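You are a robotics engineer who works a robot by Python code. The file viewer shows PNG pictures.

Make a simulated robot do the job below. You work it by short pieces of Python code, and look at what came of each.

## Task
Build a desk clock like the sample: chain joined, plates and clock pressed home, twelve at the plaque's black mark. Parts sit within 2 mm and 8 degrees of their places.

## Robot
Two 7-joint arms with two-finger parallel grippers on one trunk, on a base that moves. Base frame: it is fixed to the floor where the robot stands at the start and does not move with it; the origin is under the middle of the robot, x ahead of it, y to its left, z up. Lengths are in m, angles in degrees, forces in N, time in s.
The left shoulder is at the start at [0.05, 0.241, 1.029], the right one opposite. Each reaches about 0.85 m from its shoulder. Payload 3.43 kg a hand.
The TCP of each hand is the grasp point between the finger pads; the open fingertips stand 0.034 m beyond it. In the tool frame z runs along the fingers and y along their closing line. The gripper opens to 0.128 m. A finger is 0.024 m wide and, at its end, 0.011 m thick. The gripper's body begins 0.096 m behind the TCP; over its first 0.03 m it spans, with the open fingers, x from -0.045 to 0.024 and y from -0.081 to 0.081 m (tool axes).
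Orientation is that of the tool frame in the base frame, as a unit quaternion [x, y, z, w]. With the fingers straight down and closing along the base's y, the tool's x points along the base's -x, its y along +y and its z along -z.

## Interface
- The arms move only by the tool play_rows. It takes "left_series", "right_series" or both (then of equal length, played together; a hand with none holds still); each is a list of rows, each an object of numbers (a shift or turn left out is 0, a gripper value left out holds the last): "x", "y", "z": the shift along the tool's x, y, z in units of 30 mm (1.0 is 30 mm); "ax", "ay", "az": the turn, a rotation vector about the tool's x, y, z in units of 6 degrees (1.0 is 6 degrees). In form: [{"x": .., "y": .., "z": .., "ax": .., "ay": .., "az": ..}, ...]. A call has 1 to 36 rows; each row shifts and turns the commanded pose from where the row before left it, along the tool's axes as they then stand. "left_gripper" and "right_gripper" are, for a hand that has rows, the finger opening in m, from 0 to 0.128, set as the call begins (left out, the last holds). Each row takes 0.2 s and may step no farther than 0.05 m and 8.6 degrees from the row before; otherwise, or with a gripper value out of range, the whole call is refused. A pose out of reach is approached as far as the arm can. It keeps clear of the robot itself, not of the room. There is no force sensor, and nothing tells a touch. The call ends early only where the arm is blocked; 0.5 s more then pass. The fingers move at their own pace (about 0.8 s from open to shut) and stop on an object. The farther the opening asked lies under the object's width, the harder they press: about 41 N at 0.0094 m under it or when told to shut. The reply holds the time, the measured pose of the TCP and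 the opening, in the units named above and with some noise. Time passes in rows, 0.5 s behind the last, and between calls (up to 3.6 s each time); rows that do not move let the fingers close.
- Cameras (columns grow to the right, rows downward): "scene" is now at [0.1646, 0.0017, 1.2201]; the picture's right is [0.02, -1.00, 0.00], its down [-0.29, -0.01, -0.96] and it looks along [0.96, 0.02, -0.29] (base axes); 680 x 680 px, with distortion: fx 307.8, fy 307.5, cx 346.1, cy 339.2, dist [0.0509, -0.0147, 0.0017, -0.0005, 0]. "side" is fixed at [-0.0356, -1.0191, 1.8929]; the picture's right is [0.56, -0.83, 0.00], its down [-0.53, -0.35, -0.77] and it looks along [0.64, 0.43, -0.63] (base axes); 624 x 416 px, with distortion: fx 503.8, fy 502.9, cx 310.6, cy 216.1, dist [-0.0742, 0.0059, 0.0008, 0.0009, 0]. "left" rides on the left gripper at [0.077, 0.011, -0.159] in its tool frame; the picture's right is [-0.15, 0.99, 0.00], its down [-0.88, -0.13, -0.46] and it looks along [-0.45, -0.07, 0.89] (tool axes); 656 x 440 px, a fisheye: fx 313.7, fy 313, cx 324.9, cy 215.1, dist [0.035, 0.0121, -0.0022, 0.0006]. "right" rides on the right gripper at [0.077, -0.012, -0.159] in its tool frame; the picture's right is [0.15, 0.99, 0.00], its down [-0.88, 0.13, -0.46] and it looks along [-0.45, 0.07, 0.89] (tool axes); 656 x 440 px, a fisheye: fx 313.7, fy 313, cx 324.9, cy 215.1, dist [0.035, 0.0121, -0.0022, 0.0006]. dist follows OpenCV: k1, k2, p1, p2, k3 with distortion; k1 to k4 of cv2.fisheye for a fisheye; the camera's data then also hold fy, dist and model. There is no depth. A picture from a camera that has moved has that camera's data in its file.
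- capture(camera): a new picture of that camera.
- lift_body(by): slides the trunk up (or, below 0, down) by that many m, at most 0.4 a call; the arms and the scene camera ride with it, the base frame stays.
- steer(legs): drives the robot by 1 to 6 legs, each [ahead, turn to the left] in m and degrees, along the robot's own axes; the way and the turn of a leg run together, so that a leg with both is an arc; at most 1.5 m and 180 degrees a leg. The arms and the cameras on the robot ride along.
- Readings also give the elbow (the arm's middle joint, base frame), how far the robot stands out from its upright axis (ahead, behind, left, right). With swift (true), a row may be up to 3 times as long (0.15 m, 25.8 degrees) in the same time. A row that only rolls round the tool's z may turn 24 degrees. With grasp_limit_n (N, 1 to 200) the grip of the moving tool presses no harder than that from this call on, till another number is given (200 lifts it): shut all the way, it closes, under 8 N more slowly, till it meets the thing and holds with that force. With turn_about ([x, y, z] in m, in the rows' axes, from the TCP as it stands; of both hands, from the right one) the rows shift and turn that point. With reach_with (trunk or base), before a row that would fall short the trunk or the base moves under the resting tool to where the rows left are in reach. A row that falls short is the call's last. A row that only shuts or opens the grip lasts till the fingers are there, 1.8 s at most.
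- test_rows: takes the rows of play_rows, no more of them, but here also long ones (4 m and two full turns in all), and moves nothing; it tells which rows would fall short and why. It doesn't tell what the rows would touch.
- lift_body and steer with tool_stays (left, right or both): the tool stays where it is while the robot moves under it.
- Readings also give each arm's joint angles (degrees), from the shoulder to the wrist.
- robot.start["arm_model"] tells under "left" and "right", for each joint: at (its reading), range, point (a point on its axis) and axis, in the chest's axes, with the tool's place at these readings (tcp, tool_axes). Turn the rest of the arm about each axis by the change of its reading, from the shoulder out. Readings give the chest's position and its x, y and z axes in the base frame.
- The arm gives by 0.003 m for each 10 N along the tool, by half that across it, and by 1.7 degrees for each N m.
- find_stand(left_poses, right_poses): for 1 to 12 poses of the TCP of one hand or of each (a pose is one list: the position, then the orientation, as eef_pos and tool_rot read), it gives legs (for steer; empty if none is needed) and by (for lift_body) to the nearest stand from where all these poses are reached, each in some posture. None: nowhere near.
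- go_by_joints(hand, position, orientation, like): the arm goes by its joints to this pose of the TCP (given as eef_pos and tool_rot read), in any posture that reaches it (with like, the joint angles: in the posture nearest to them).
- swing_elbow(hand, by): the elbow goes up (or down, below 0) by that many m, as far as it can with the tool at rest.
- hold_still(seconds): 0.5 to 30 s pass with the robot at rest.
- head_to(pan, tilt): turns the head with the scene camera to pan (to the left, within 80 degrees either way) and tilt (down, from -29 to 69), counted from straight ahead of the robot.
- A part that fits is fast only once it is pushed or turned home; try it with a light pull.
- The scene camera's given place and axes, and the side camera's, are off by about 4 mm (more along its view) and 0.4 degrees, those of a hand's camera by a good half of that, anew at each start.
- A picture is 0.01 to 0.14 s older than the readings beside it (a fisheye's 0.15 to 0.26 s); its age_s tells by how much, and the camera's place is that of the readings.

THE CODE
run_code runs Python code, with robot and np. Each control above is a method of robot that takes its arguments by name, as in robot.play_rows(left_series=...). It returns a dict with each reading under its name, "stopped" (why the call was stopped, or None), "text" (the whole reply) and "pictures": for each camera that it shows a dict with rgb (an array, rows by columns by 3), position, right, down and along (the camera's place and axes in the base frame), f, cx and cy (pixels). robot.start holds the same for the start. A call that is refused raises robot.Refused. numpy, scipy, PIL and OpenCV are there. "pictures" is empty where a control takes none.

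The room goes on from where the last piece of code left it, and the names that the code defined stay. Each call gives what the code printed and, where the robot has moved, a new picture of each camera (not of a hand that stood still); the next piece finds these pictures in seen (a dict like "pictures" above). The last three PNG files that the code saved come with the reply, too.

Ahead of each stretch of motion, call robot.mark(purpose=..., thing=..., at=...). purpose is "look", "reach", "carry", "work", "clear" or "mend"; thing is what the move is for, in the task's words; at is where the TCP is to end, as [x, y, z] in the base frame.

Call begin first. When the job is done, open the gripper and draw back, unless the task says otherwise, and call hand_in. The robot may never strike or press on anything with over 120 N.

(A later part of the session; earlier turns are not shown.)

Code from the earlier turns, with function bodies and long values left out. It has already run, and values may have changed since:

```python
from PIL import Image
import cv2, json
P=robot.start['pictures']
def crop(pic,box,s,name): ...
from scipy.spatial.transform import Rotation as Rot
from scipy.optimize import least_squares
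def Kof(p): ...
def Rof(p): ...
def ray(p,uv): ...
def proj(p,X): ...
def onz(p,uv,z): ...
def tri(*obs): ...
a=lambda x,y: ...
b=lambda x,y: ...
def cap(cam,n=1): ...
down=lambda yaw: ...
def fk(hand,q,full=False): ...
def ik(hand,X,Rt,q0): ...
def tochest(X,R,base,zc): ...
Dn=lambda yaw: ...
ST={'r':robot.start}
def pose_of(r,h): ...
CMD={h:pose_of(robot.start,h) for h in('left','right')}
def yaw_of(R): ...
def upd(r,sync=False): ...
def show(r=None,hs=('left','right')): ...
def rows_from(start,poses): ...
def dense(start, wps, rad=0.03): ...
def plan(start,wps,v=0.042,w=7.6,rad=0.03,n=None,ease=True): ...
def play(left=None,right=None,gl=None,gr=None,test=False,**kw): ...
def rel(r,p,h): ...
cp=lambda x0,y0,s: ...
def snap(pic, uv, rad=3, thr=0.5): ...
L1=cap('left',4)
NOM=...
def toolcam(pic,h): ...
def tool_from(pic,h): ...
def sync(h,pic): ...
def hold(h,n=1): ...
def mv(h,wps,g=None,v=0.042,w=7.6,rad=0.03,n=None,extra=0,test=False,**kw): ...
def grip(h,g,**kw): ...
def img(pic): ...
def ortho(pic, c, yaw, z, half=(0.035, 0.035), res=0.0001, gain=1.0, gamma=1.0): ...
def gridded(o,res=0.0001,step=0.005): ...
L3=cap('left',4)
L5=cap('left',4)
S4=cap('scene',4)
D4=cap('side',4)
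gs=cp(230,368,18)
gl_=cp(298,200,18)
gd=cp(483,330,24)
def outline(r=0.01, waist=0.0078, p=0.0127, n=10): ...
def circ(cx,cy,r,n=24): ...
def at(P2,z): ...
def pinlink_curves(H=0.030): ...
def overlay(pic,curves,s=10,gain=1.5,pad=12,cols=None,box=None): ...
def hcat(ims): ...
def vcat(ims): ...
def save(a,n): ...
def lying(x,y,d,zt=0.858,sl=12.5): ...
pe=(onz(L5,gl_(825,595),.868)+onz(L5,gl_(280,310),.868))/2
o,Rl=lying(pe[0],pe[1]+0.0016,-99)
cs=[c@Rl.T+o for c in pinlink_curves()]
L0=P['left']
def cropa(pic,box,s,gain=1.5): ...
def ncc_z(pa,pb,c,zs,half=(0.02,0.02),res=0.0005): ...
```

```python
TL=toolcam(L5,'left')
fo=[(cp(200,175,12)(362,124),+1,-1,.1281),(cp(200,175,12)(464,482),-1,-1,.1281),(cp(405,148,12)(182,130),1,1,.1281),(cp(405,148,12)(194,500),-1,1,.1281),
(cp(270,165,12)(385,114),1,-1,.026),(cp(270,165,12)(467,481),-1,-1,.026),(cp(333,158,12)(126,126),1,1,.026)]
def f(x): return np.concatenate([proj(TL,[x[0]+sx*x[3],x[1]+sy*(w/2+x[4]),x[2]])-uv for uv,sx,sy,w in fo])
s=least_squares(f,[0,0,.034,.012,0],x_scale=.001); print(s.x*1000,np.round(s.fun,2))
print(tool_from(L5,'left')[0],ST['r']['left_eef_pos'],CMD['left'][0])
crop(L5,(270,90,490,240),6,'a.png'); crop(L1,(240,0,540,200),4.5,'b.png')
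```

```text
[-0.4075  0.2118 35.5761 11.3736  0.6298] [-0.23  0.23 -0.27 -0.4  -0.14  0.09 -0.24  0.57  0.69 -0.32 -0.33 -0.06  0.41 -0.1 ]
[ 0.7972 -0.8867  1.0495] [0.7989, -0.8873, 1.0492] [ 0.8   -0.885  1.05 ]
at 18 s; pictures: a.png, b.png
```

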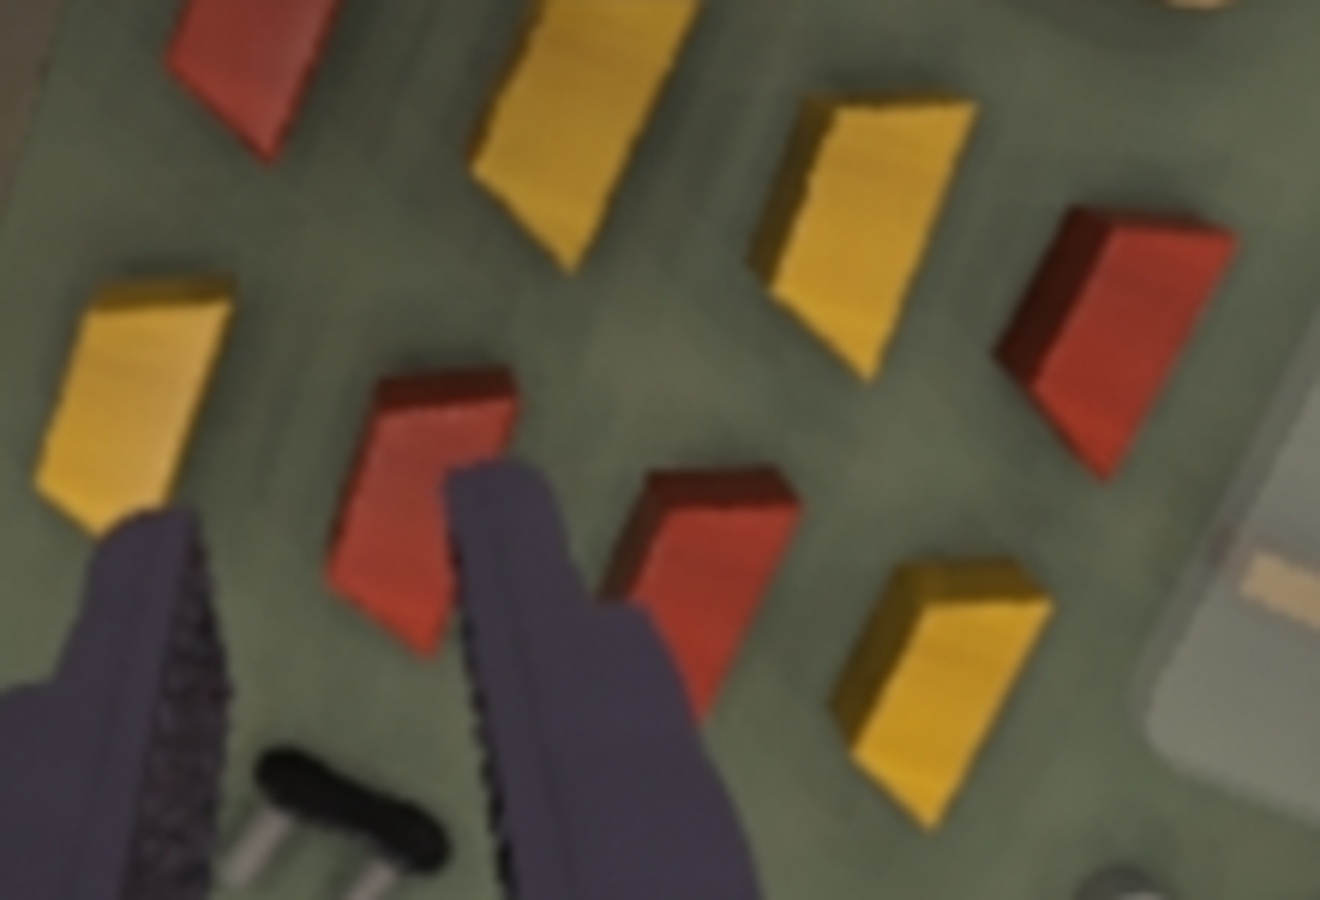

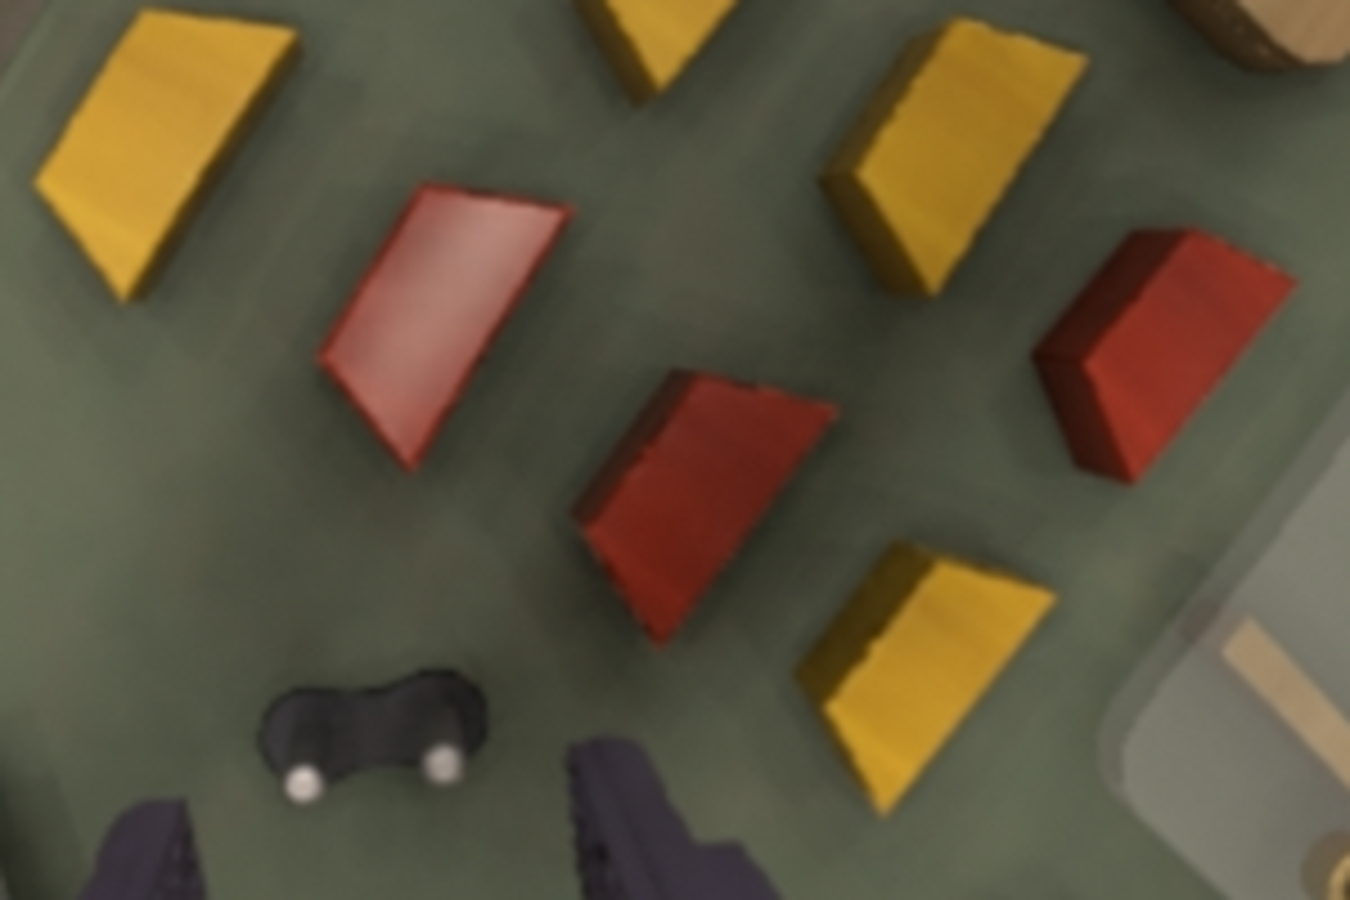

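```python
g3=cp(210,0,4);g5=cp(270,90,6);g1=cp(240,0,4.5)
F=[((66,85),(32,484),(33,184),'t'),((407,289),(325,581),(316,358),'t'),((514,430),(431,663),(412,475),'t'),((713,115),(522,398),(577,207),'t'),((531,82),(378,411),(423,183),'t'),((1014,359),(805,502),(842,410),'t'),((818,310),(650,470),(675,370),'b'),
((1240,574),(1056,599),(1058,596),'t'),((1042,822),(932,832),(884,818),'t'),((985,706),(851,755),(825,708),'t'),((936,657),(829,707),(793,673),'b'),((1055,510),(902,565),(900,541),'b'),((1119,238),(870,386),(934,298),'t'),((1035,88),(768,292),(856,175),'t'),((978,98),(748,262),(818,178),'b'),((1201,303),(992,352),(1031,354),'b')]
def shifted(p,d): q=dict(p); q['position']=p['position']+d; return q
for nm,d3,d5 in [('cam',np.zeros(3),np.zeros(3)),('reading',np.array([0.8645,-0.9949,0.9055])-tool_from(L3,'left')[0],np.array([0.7989,-0.8873,1.0492])-tool_from(L5,'left')[0]),('cmd',np.array([0.864,-0.9939,0.906])-tool_from(L3,'left')[0],np.array([0.8,-0.885,1.05])-tool_from(L5,'left')[0])]:
    o=[tri((shifted(L3,d3),g3(*a_)),(shifted(L5,d5),g5(*b_))) for a_,b_,c_,k in F]
    print(nm,'z',np.round([x[0][2] for x in o],4)); print('  res',np.mean([x[1][0] for x in o],0),np.mean([x[1][1] for x in o],0),np.std([x[1][0] for x in o],0))
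```

```text
cam z [0.8786 0.8803 0.8835 0.8806 0.88   0.8818 0.8584 0.8833 0.8868 0.8846 0.8613 0.8598 0.883  0.8813 0.8585 0.8572]
  res [-1.4387 -0.8906] [0.8438 0.305 ] [0.6332 0.4729]
reading z [0.8804 0.8817 0.8846 0.8814 0.8811 0.882  0.8589 0.883  0.886  0.884  0.8609 0.8597 0.8833 0.8818 0.8591 0.8574]
  res [-0.8781 -0.5119] [0.5094 0.1687] [0.4831 0.3359]
cmd z [0.8811 0.8811 0.883  0.88   0.8803 0.8795 0.8565 0.8801 0.8815 0.8798 0.8566 0.8564 0.8812 0.8801 0.8573 0.855 ]
  res [0.1531 0.0875] [-0.0912 -0.03  ] [0.2482 0.2439]
at 18 s; pictures: none, as the robot has not moved
```

```python
ZT=0.8564; TIP=0.0356
def Tl(yaw,t): return Dn(yaw)@Rot.from_euler('y',t,degrees=True).as_matrix()   # t>0: wrist leans toward direction yaw
print(Tl(-100,22)[:,2])
L5c=shifted(L5,np.array([0.8,-0.885,1.05])-tool_from(L5,'left')[0])
pe=(onz(L5c,gl_(825,595),.8665)+onz(L5c,gl_(280,310),.8665))/2
dl=-100; o,Rl=lying(pe[0]+0.0003,pe[1]+0.0016,dl,ZT); print(o)
dv=np.array([np.cos(np.radians(dl)),np.sin(np.radians(dl)),0])
def flip_poses(o,dl,t1=23,t2=54,s0=0.0295,h0=0.0005,side=-1,shift=0.012):
    dv=np.array([np.cos(np.radians(dl)),np.sin(np.radians(dl)),0]); u=np.array([-dv[1],dv[0],0])
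    R1=Tl(dl,t1); corner=np.r_[o[:2],ZT+h0]+dv*s0+u*side*0.0127
    tcp=corner-R1@[-0.0118,0.0002,TIP]
    piv=np.r_[o[:2],ZT]+dv*0.001
    out=[]
    for k,a_ in enumerate(np.linspace(0,t1+t2,13)[1:]):
        R2=Tl(dl,t1-a_); M=R2@R1.T; fr=a_/(t1+t2)
        out.append((piv+M@(tcp-piv)+dv*shift*fr+[0,0,0.0015*min(1,4*fr)],R2))
    return (tcp,R1),out
(gp,gR),fl=flip_poses(o,dl); print(gp,fl[-1][0])
q=ST['r']['left_joint angles']; base=ST['r']['robot x, y, heading']
for X,R in [(gp,gR)]+fl[2::3]:
    q,e=ik('left',*tochest(X,R,base,1.129),q); print(np.round(q),round(e,1))
pre=(gp+[0,0,0.028],gR)
p_=plan(CMD['left'],[pre,(gp,gR)])+fl; play(p_,test=True)
```

```text
[ 0.065   0.3689 -0.9272]
[ 0.8413 -0.9867  0.8669]
[ 0.8229 -1.0165  0.8943] [ 0.8315 -0.9679  0.8972]
[  98.   10. -109.   61.  107. -102.    5.] 0.0
[ 101.   28. -104.   88.  101.  -85.   14.] 0.0
[ 100.   45. -102.  108.   90.  -69.   20.] 0.0
[  94.   61. -101.  123.   74.  -50.   24.] 0.0
[  80.   74. -100.  129.   48.  -27.   33.] 0.0
20 rows: every row is in reach
at 18 s; pictures: scene, side
```

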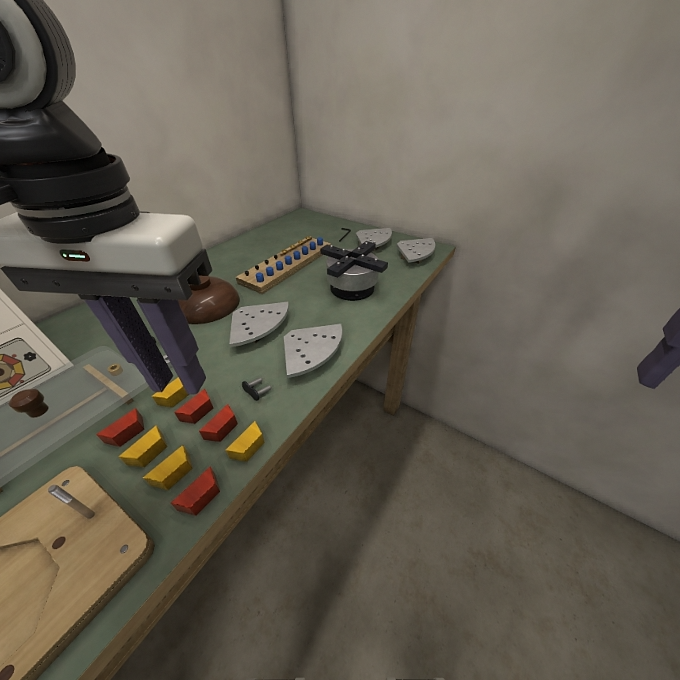

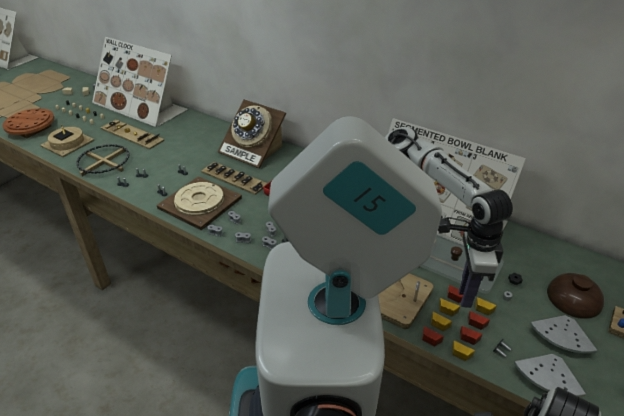

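```python
SH=[]
def atpose(pic,h,pose):
    q=dict(pic); q['position']=pose[0]+pose[1]@NOM[h][0]; q['right'],q['down'],q['along']=(pose[1]@NOM[h][1]).T; return q
def shot(h,n=4,quiet=False):
    p=cap(h,n); c=tool_from(p,h); rd=pose_of(ST['r'],h); cm=(CMD[h][0].copy(),CMD[h][1].copy())
    q=atpose(p,h,cm); q.update(h=h,cmd=cm,camp=c,read=rd,grip=ST['r'][h+'_grip_width'],q=ST['r'][h+'_joint angles'],t=ST['r']['t'],chest=ST['r']['chest position']); SH.append(q)
    rv=lambda R:np.round(np.degrees(Rot.from_matrix(R@cm[1].T).as_rotvec()),2)
    if not quiet: print('shot',len(SH)-1,'cmd',cm[0],'cam-cmd',np.round((c[0]-cm[0])*1000,1),rv(c[1]),'read-cmd',np.round((rd[0]-cm[0])*1000,1),rv(rd[1]),'grip',q['grip'])
    return q
def finger_curves(pose,w):
    cs=[]
    for s in(-1,1):
        cs.append(np.array([[-0.0004+sx*0.0116,0.0002+s*(w/2+d),TIP] for sx,d in((1,0),(1,.011),(-1,.011),(-1,0))])@pose[1].T+pose[0])
    return cs
robot.mark(purpose='mend',thing='toppled pin link',at=list(gp))
mv('left',[(gp+[0,0,0.06],Tl(-98,20)),pre],g=0.015,extra=2)
L6=shot('left')
cs=[c@Rl.T+o for c in pinlink_curves(0.032)]
save(hcat([overlay(L6,cs+finger_curves(CMD['left'],.015),s=10)]),'a.png')
```

```text
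shot 0 cmd [ 0.8229 -1.0165  0.9223] cam-cmd [-0.8 -0.5  0.1] [-0.03  0.1   0.32] read-cmd [-0.5  1.8 -1.2] [-0.08  0.02  0.15] grip 0.0147
at 21 s; pictures: scene, left, side, a.png
```

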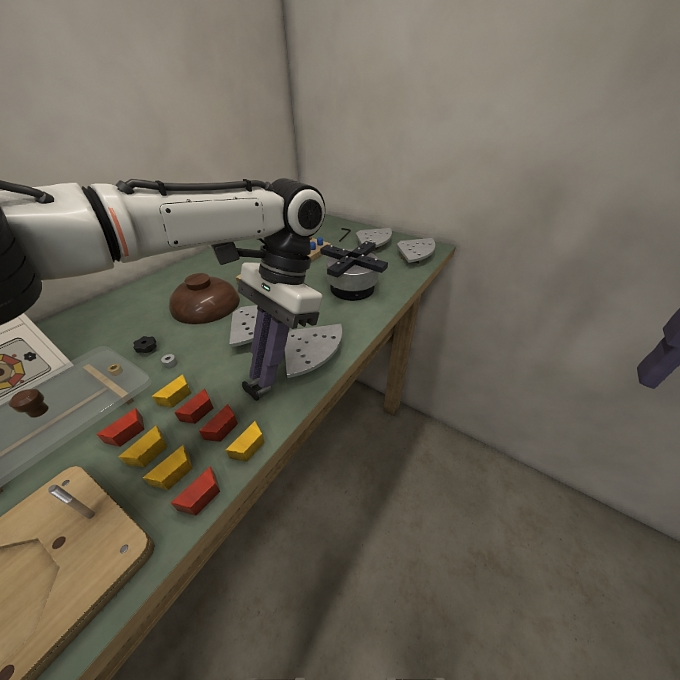

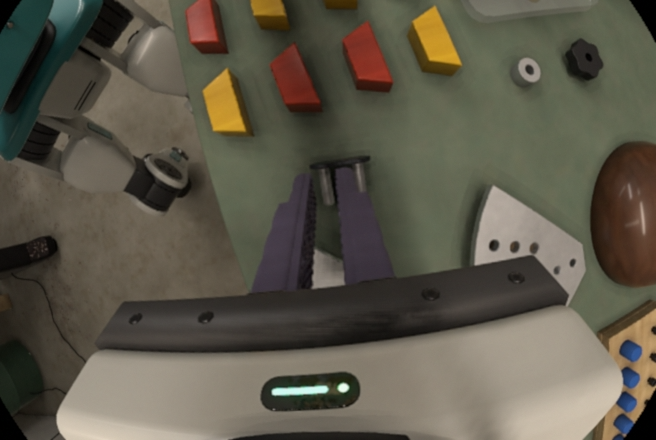

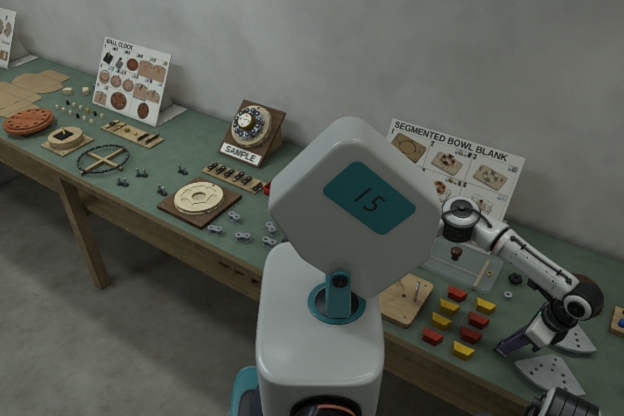

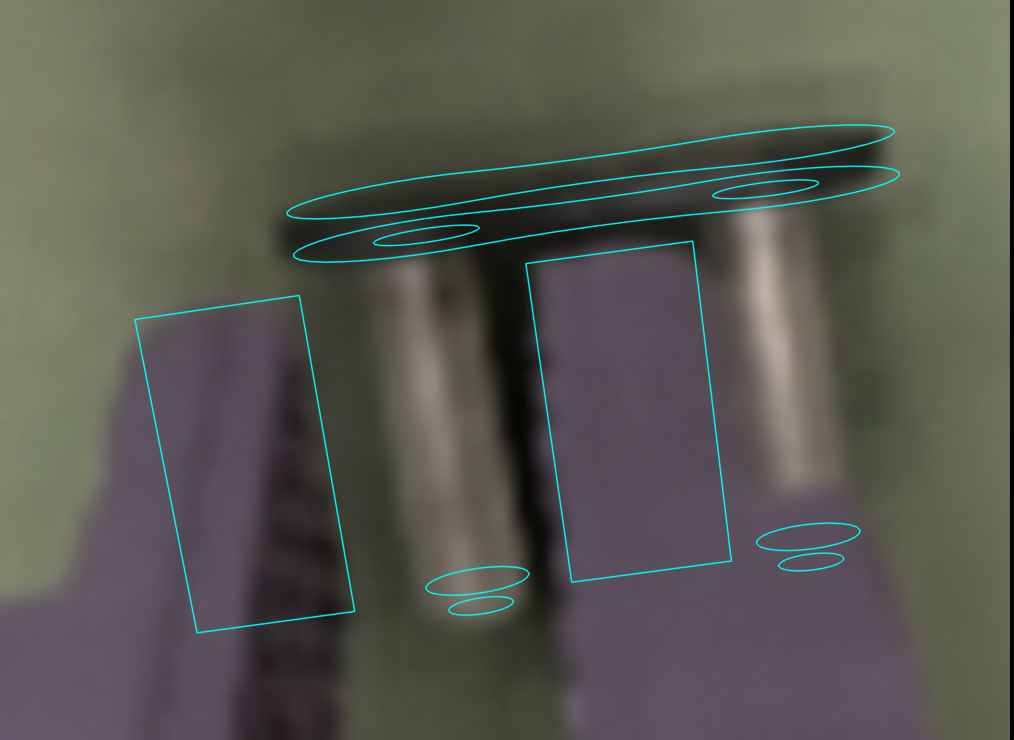

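```python
o=o-Rl[:,0]*0.0006
(gp,gR),fl=flip_poses(o,dl,h0=0.0003)
mv('left',[(gp,gR)],v=0.012,extra=2); L7=shot('left')
grip('left',0.003); upd(robot.hold_still(seconds=0.5)); L8=shot('left')
cs=[c@Rl.T+o for c in pinlink_curves(0.0328)]
save(hcat([overlay(p,cs,s=8) for p in(L7,L8)]),'a.png')
```

```text
shot 1 cmd [ 0.8223 -1.0164  0.8941] cam-cmd [-0.8 -1.3  2.3] [-0.04 -0.    0.28] read-cmd [-0.2  1.3  1.6] [-0.08 -0.01  0.31] grip 0.0147
shot 2 cmd [ 0.8223 -1.0164  0.8941] cam-cmd [-1.8 -0.9  3.2] [-0.1  -0.01  0.23] read-cmd [-0.9  0.7  2.5] [-0.15  0.08  0.33] grip 0.0067
at 23 s; pictures: scene, left, side, a.png
```

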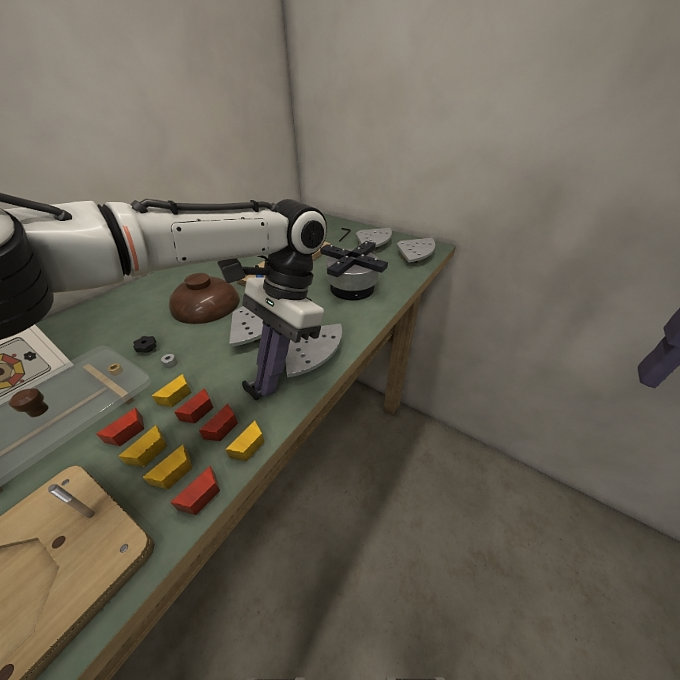

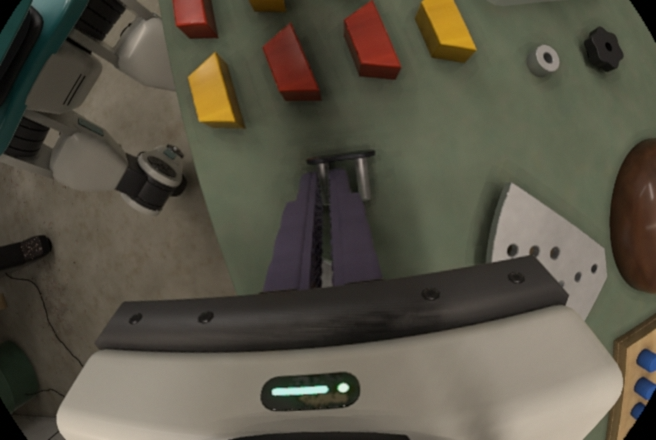

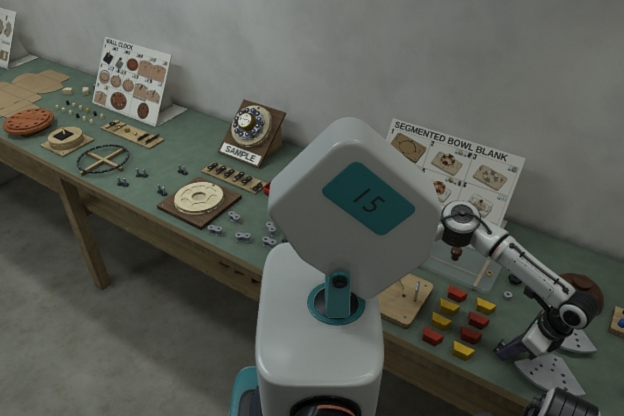

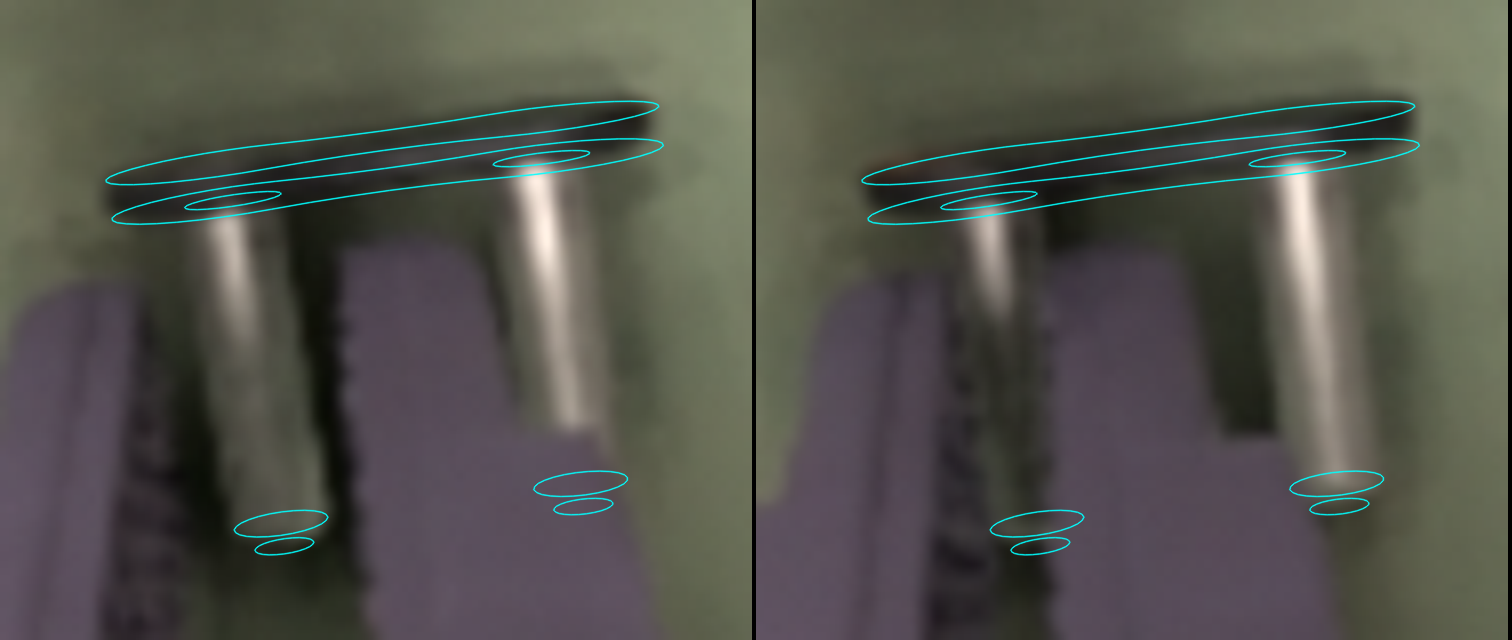

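```python
ZT=0.8584
(gp2,gR),fl=flip_poses(o,dl,h0=0.0013)
print(gp2-gp)
robot.mark(purpose='mend',thing='toppled pin link',at=list(fl[-1][0]))
play(fl[:4]+[fl[3]]*1); L9=shot('left')
crop(L9,(280,120,400,230),8,'a.png'); S5=cap('scene',2); crop(S5,(225,355,295,415),14,'b.png')
```

```text
[0.    0.    0.003]
shot 3 cmd [ 0.8251 -1.0008  0.9084] cam-cmd [-1.  -0.1 -0.4] [-0.13  0.    0.12] read-cmd [-0.9  0.4 -1.2] [-0.27 -0.04  0.1 ] grip 0.0066
at 24 s; pictures: scene, left, side, a.png, b.png
```

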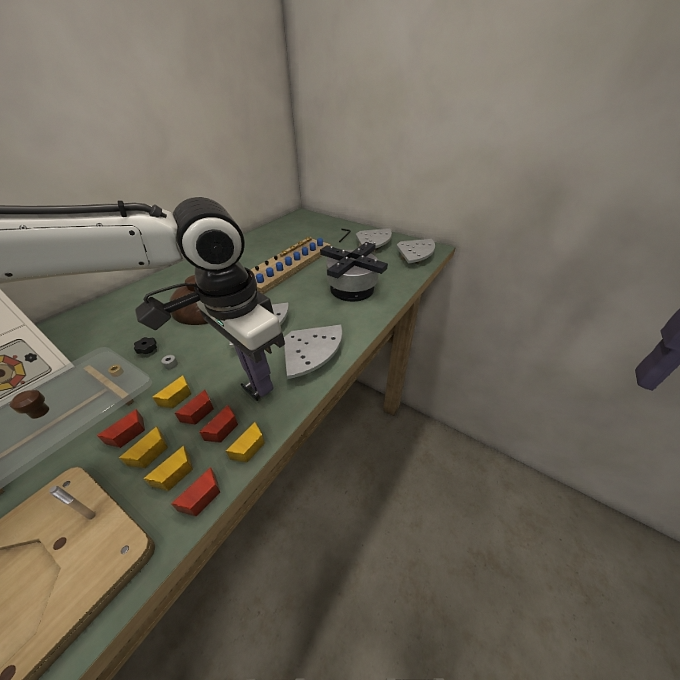

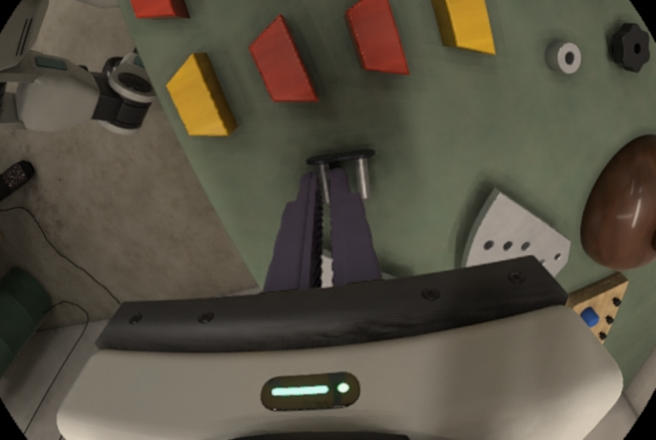

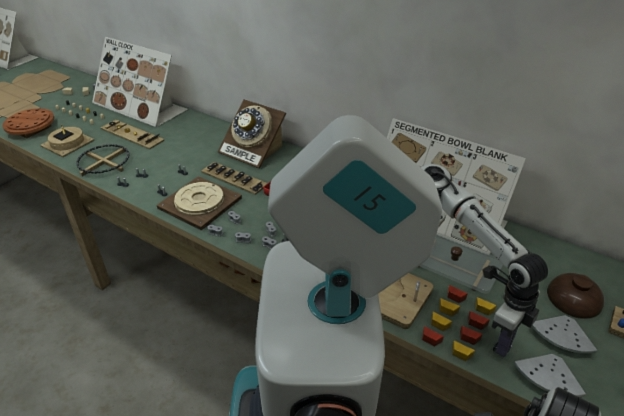

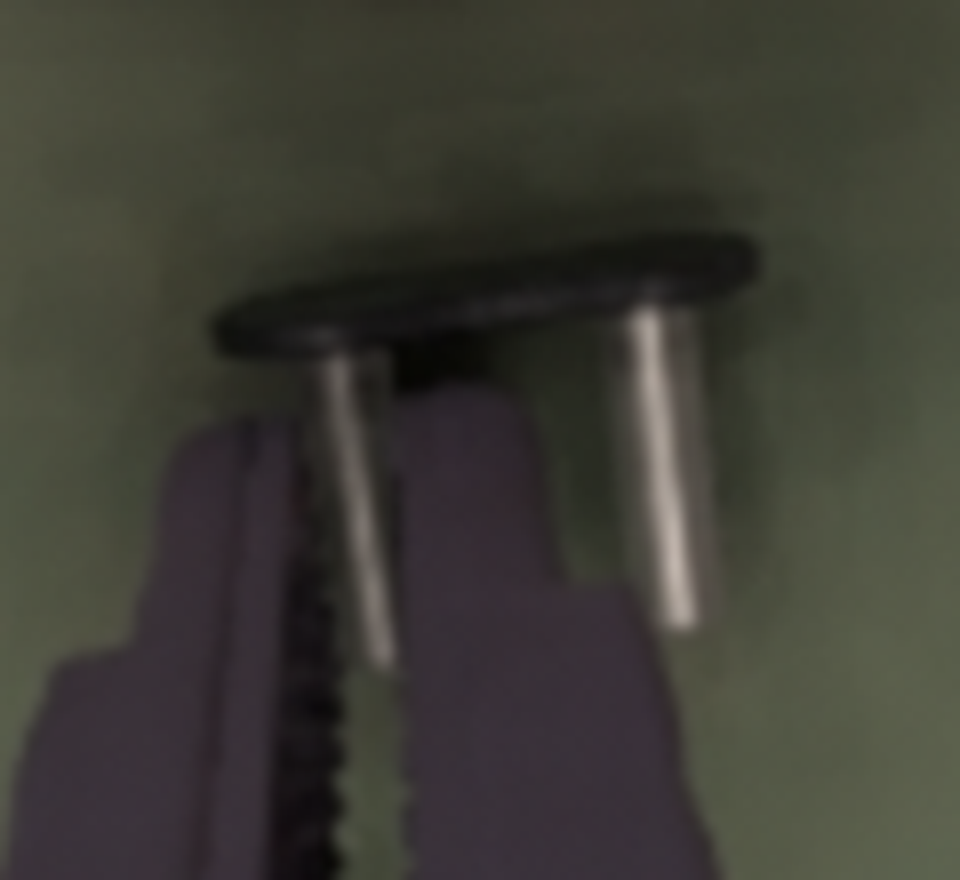

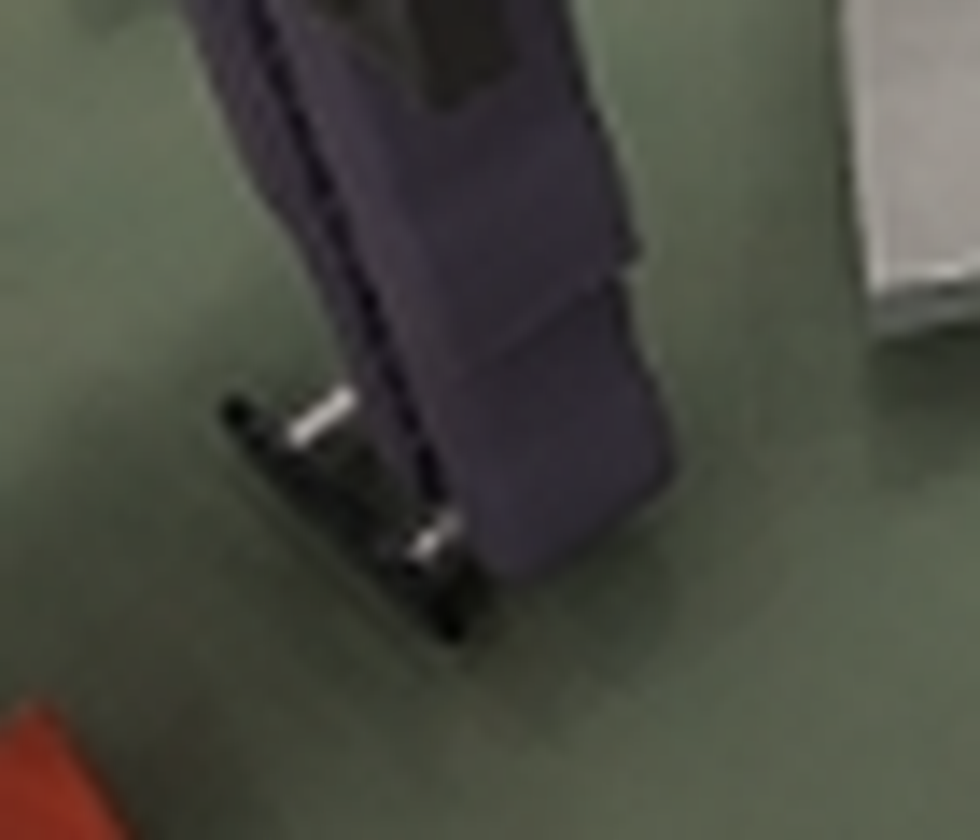

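```python
play(fl[4:]+[fl[-1]]*1); L10=shot('left')
crop(L10,(280,120,400,230),8,'a.png'); S5=cap('scene',2); crop(S5,(205,345,285,415),12,'b.png'); crop(cap('side',2),(440,290,540,380),10,'c.png')
```

```text
shot 4 cmd [ 0.831  -0.967   0.8993] cam-cmd [-0.  -2.5  2.5] [-0.79  0.11 -0.11] read-cmd [ 0.5 -0.3  2.1] [-0.76  0.03 -0.09] grip 0.0067
at 26 s; pictures: scene, left, side, a.png, b.png, c.png
```

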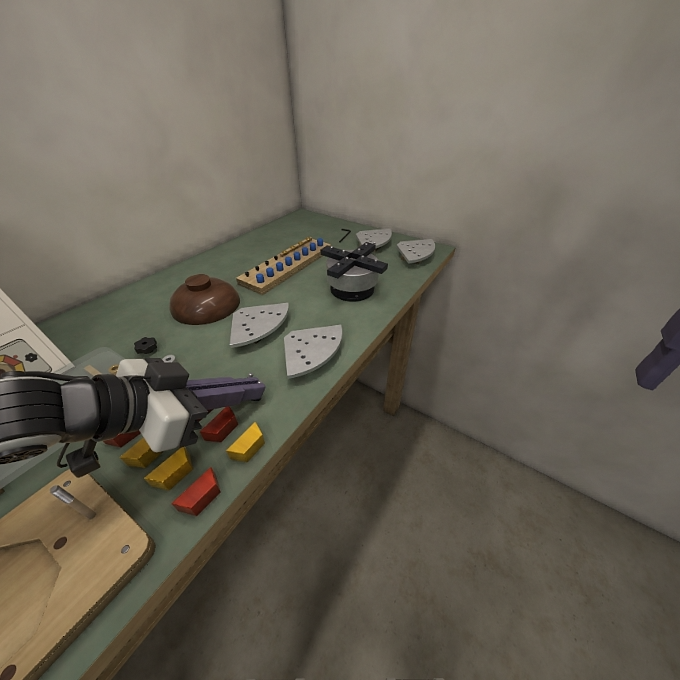

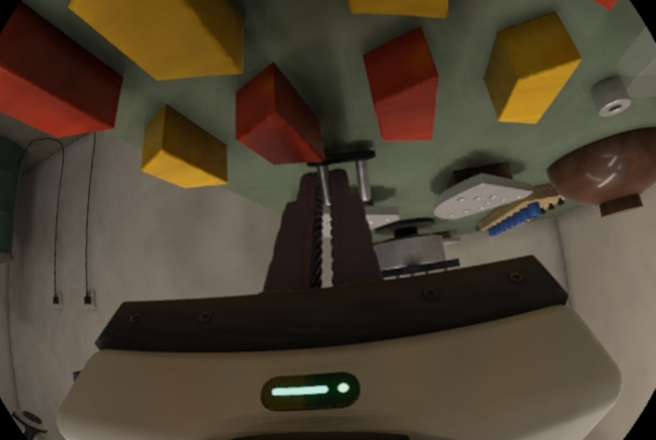

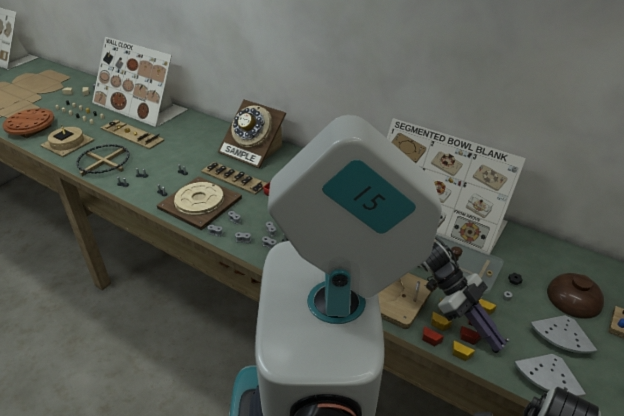

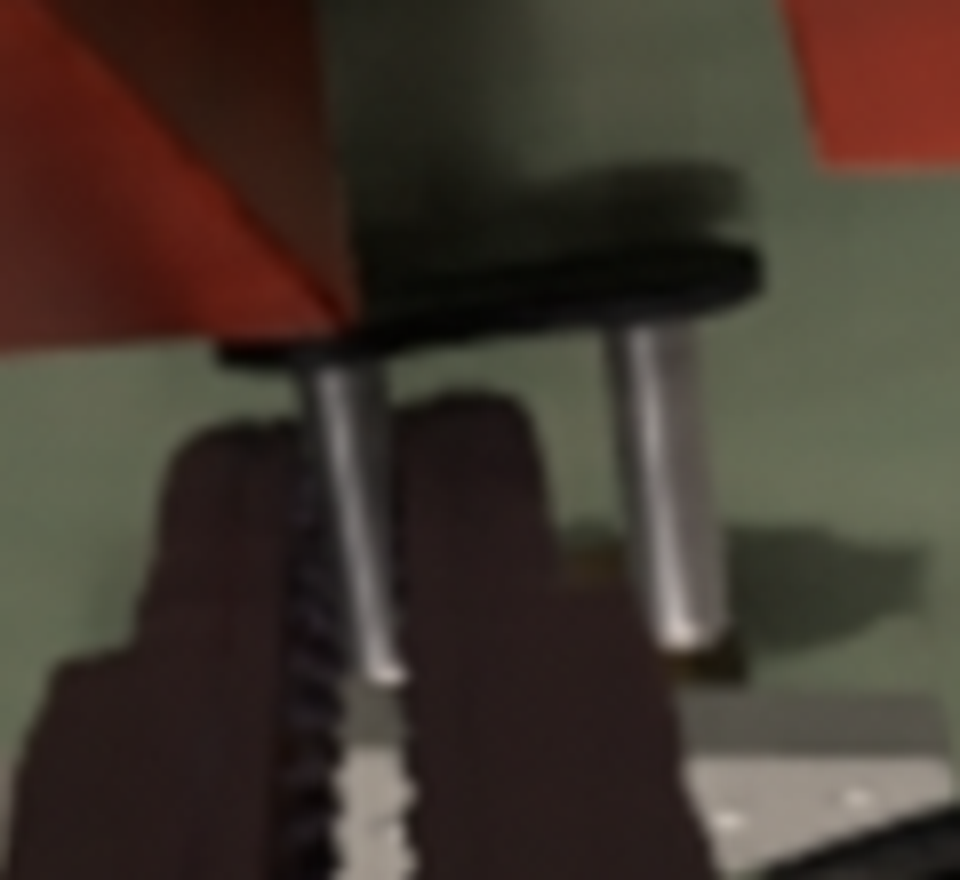

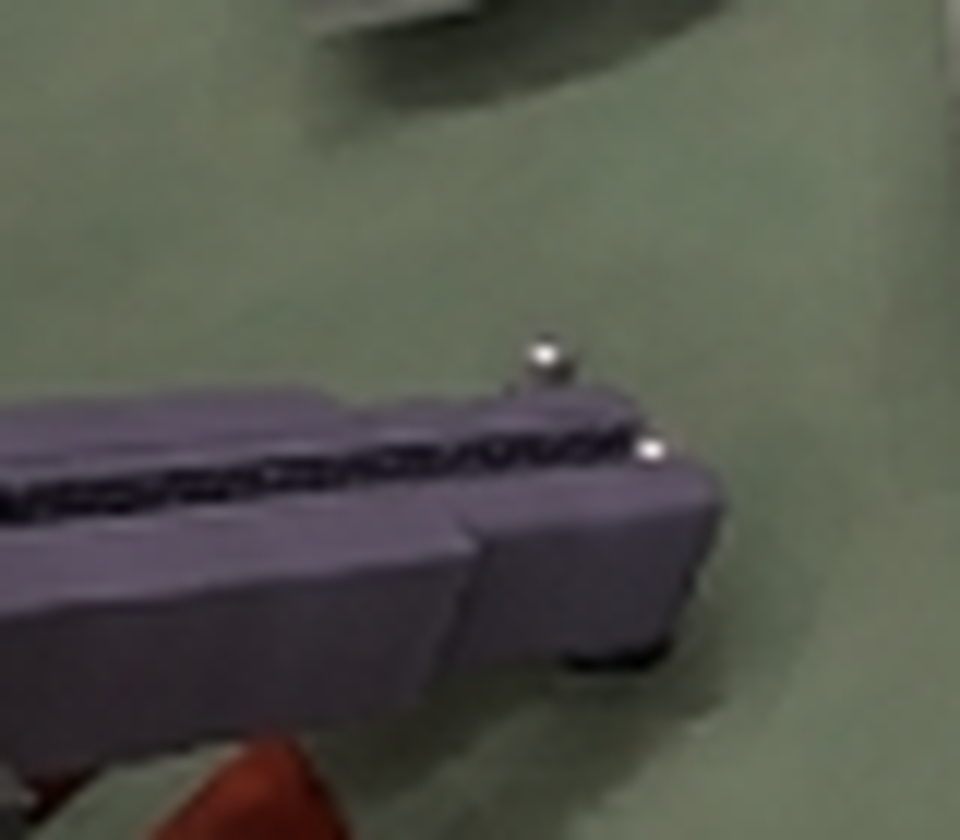

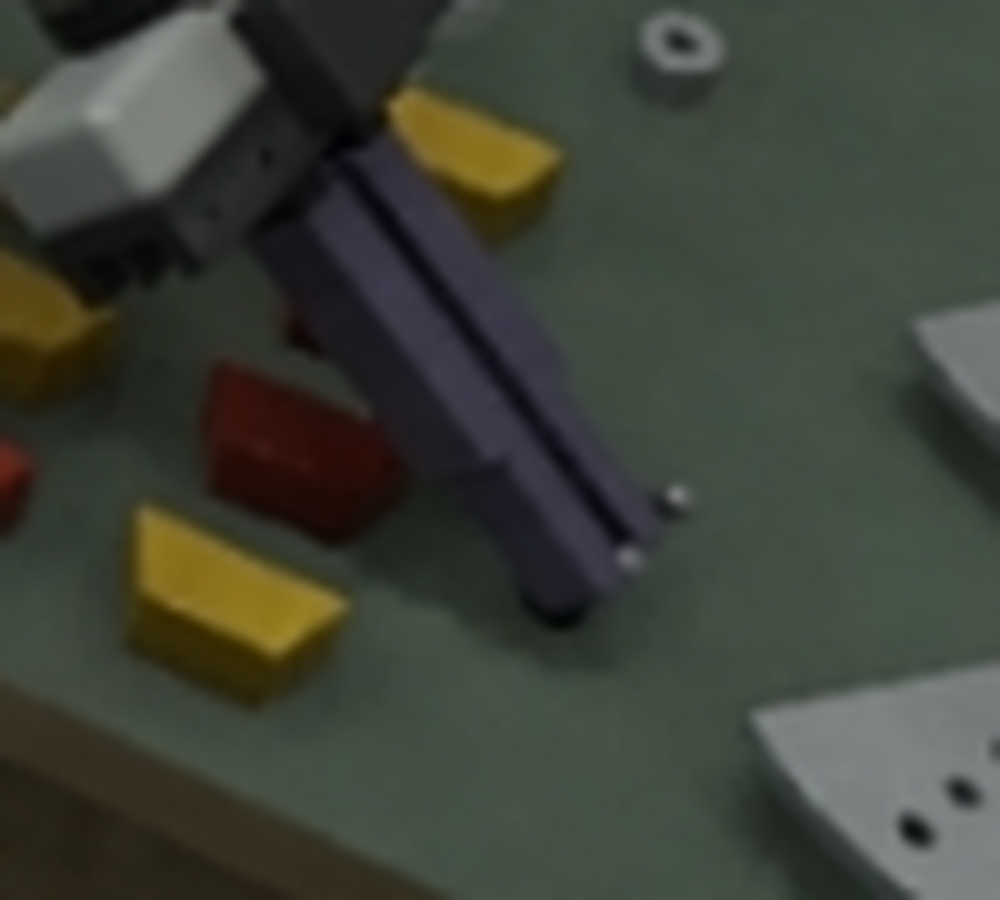

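```python
p0,R0_=CMD['left']
play([(p0+[0,-0.001,0.002],R0_)]); grip('left',0.015); upd(robot.hold_still(seconds=0.5)); L11=shot('left')
crop(L11,(280,120,400,230),8,'a.png')
```

```text
shot 5 cmd [ 0.831  -0.968   0.9013] cam-cmd [-0.8 -1.4  0.2] [0.07 0.31 0.04] read-cmd [-0.4 -1.9 -1.9] [ 0.17  0.35 -0.02] grip 0.0147
at 28 s; pictures: scene, left, side, a.png
```

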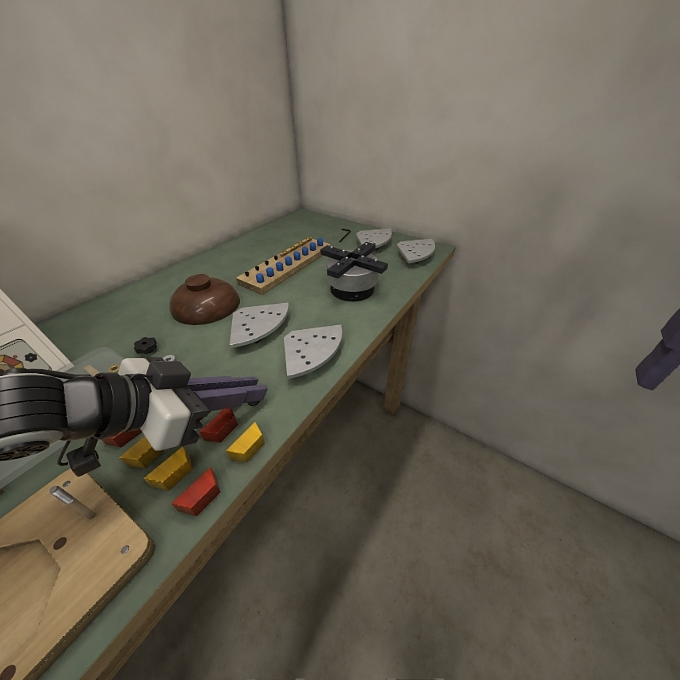

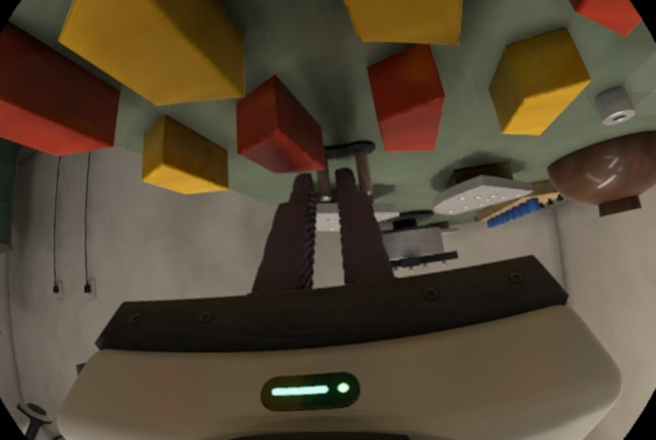

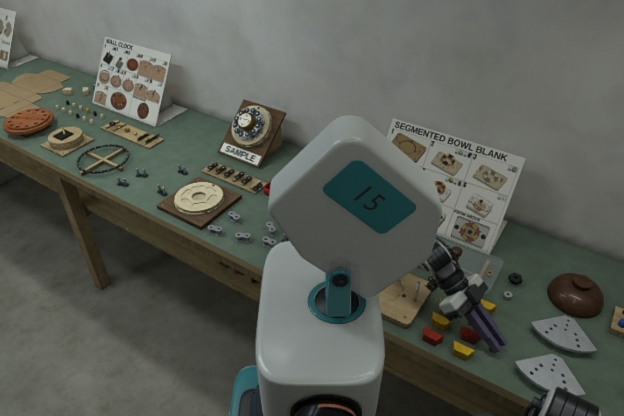

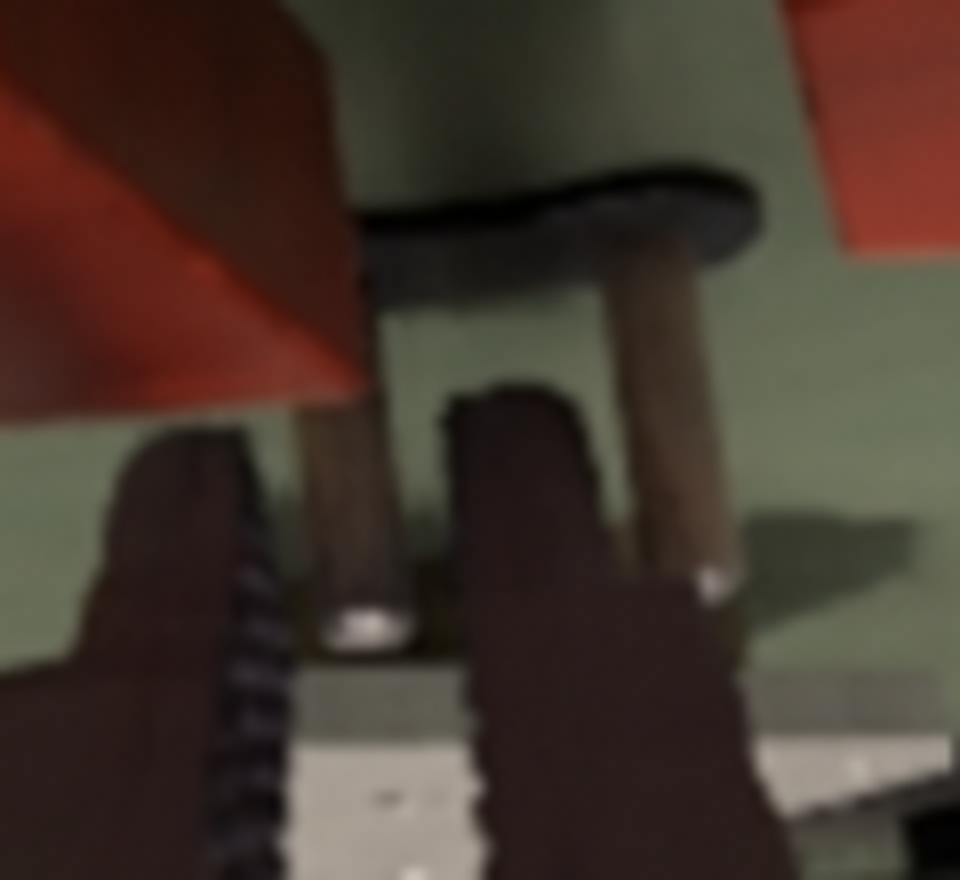

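```python
p0,R0_=CMD['left']; c=np.array([0.840,-0.9895])
robot.mark(purpose='mend',thing='pin link, new grip across the pins',at=[c[0],c[1],0.912])
p_=plan(CMD['left'],[(p0+[0,0.002,0.032],R0_),((c[0],c[1]+0.005,0.952),Tl(-70,-25)),((c[0],c[1],0.945),Dn(-10))]); p_+=[p_[-1]]*2
play(p_,test=True); play(p_); L12=shot('left')
def upright(x,y,yaw,z): return np.array([x,y,z]),Rot.from_euler('z',yaw,degrees=True).as_matrix()
def put(cs,pose): return [c@pose[1].T+pose[0] for c in cs]
save(overlay(L12,put(pinlink_curves(0.0328),upright(c[0],c[1],-10,ZT)),s=10),'a.png')
```

```text
19 rows: every row is in reach
shot 6 cmd [ 0.84   -0.9895  0.945 ] cam-cmd [ 0.5 -0.3 -0.9] [-0.12 -0.07  0.45] read-cmd [-0.2  0.4 -1. ] [-0.02 -0.23  0.36] grip 0.0147
at 32 s; pictures: scene, left, side, a.png
```

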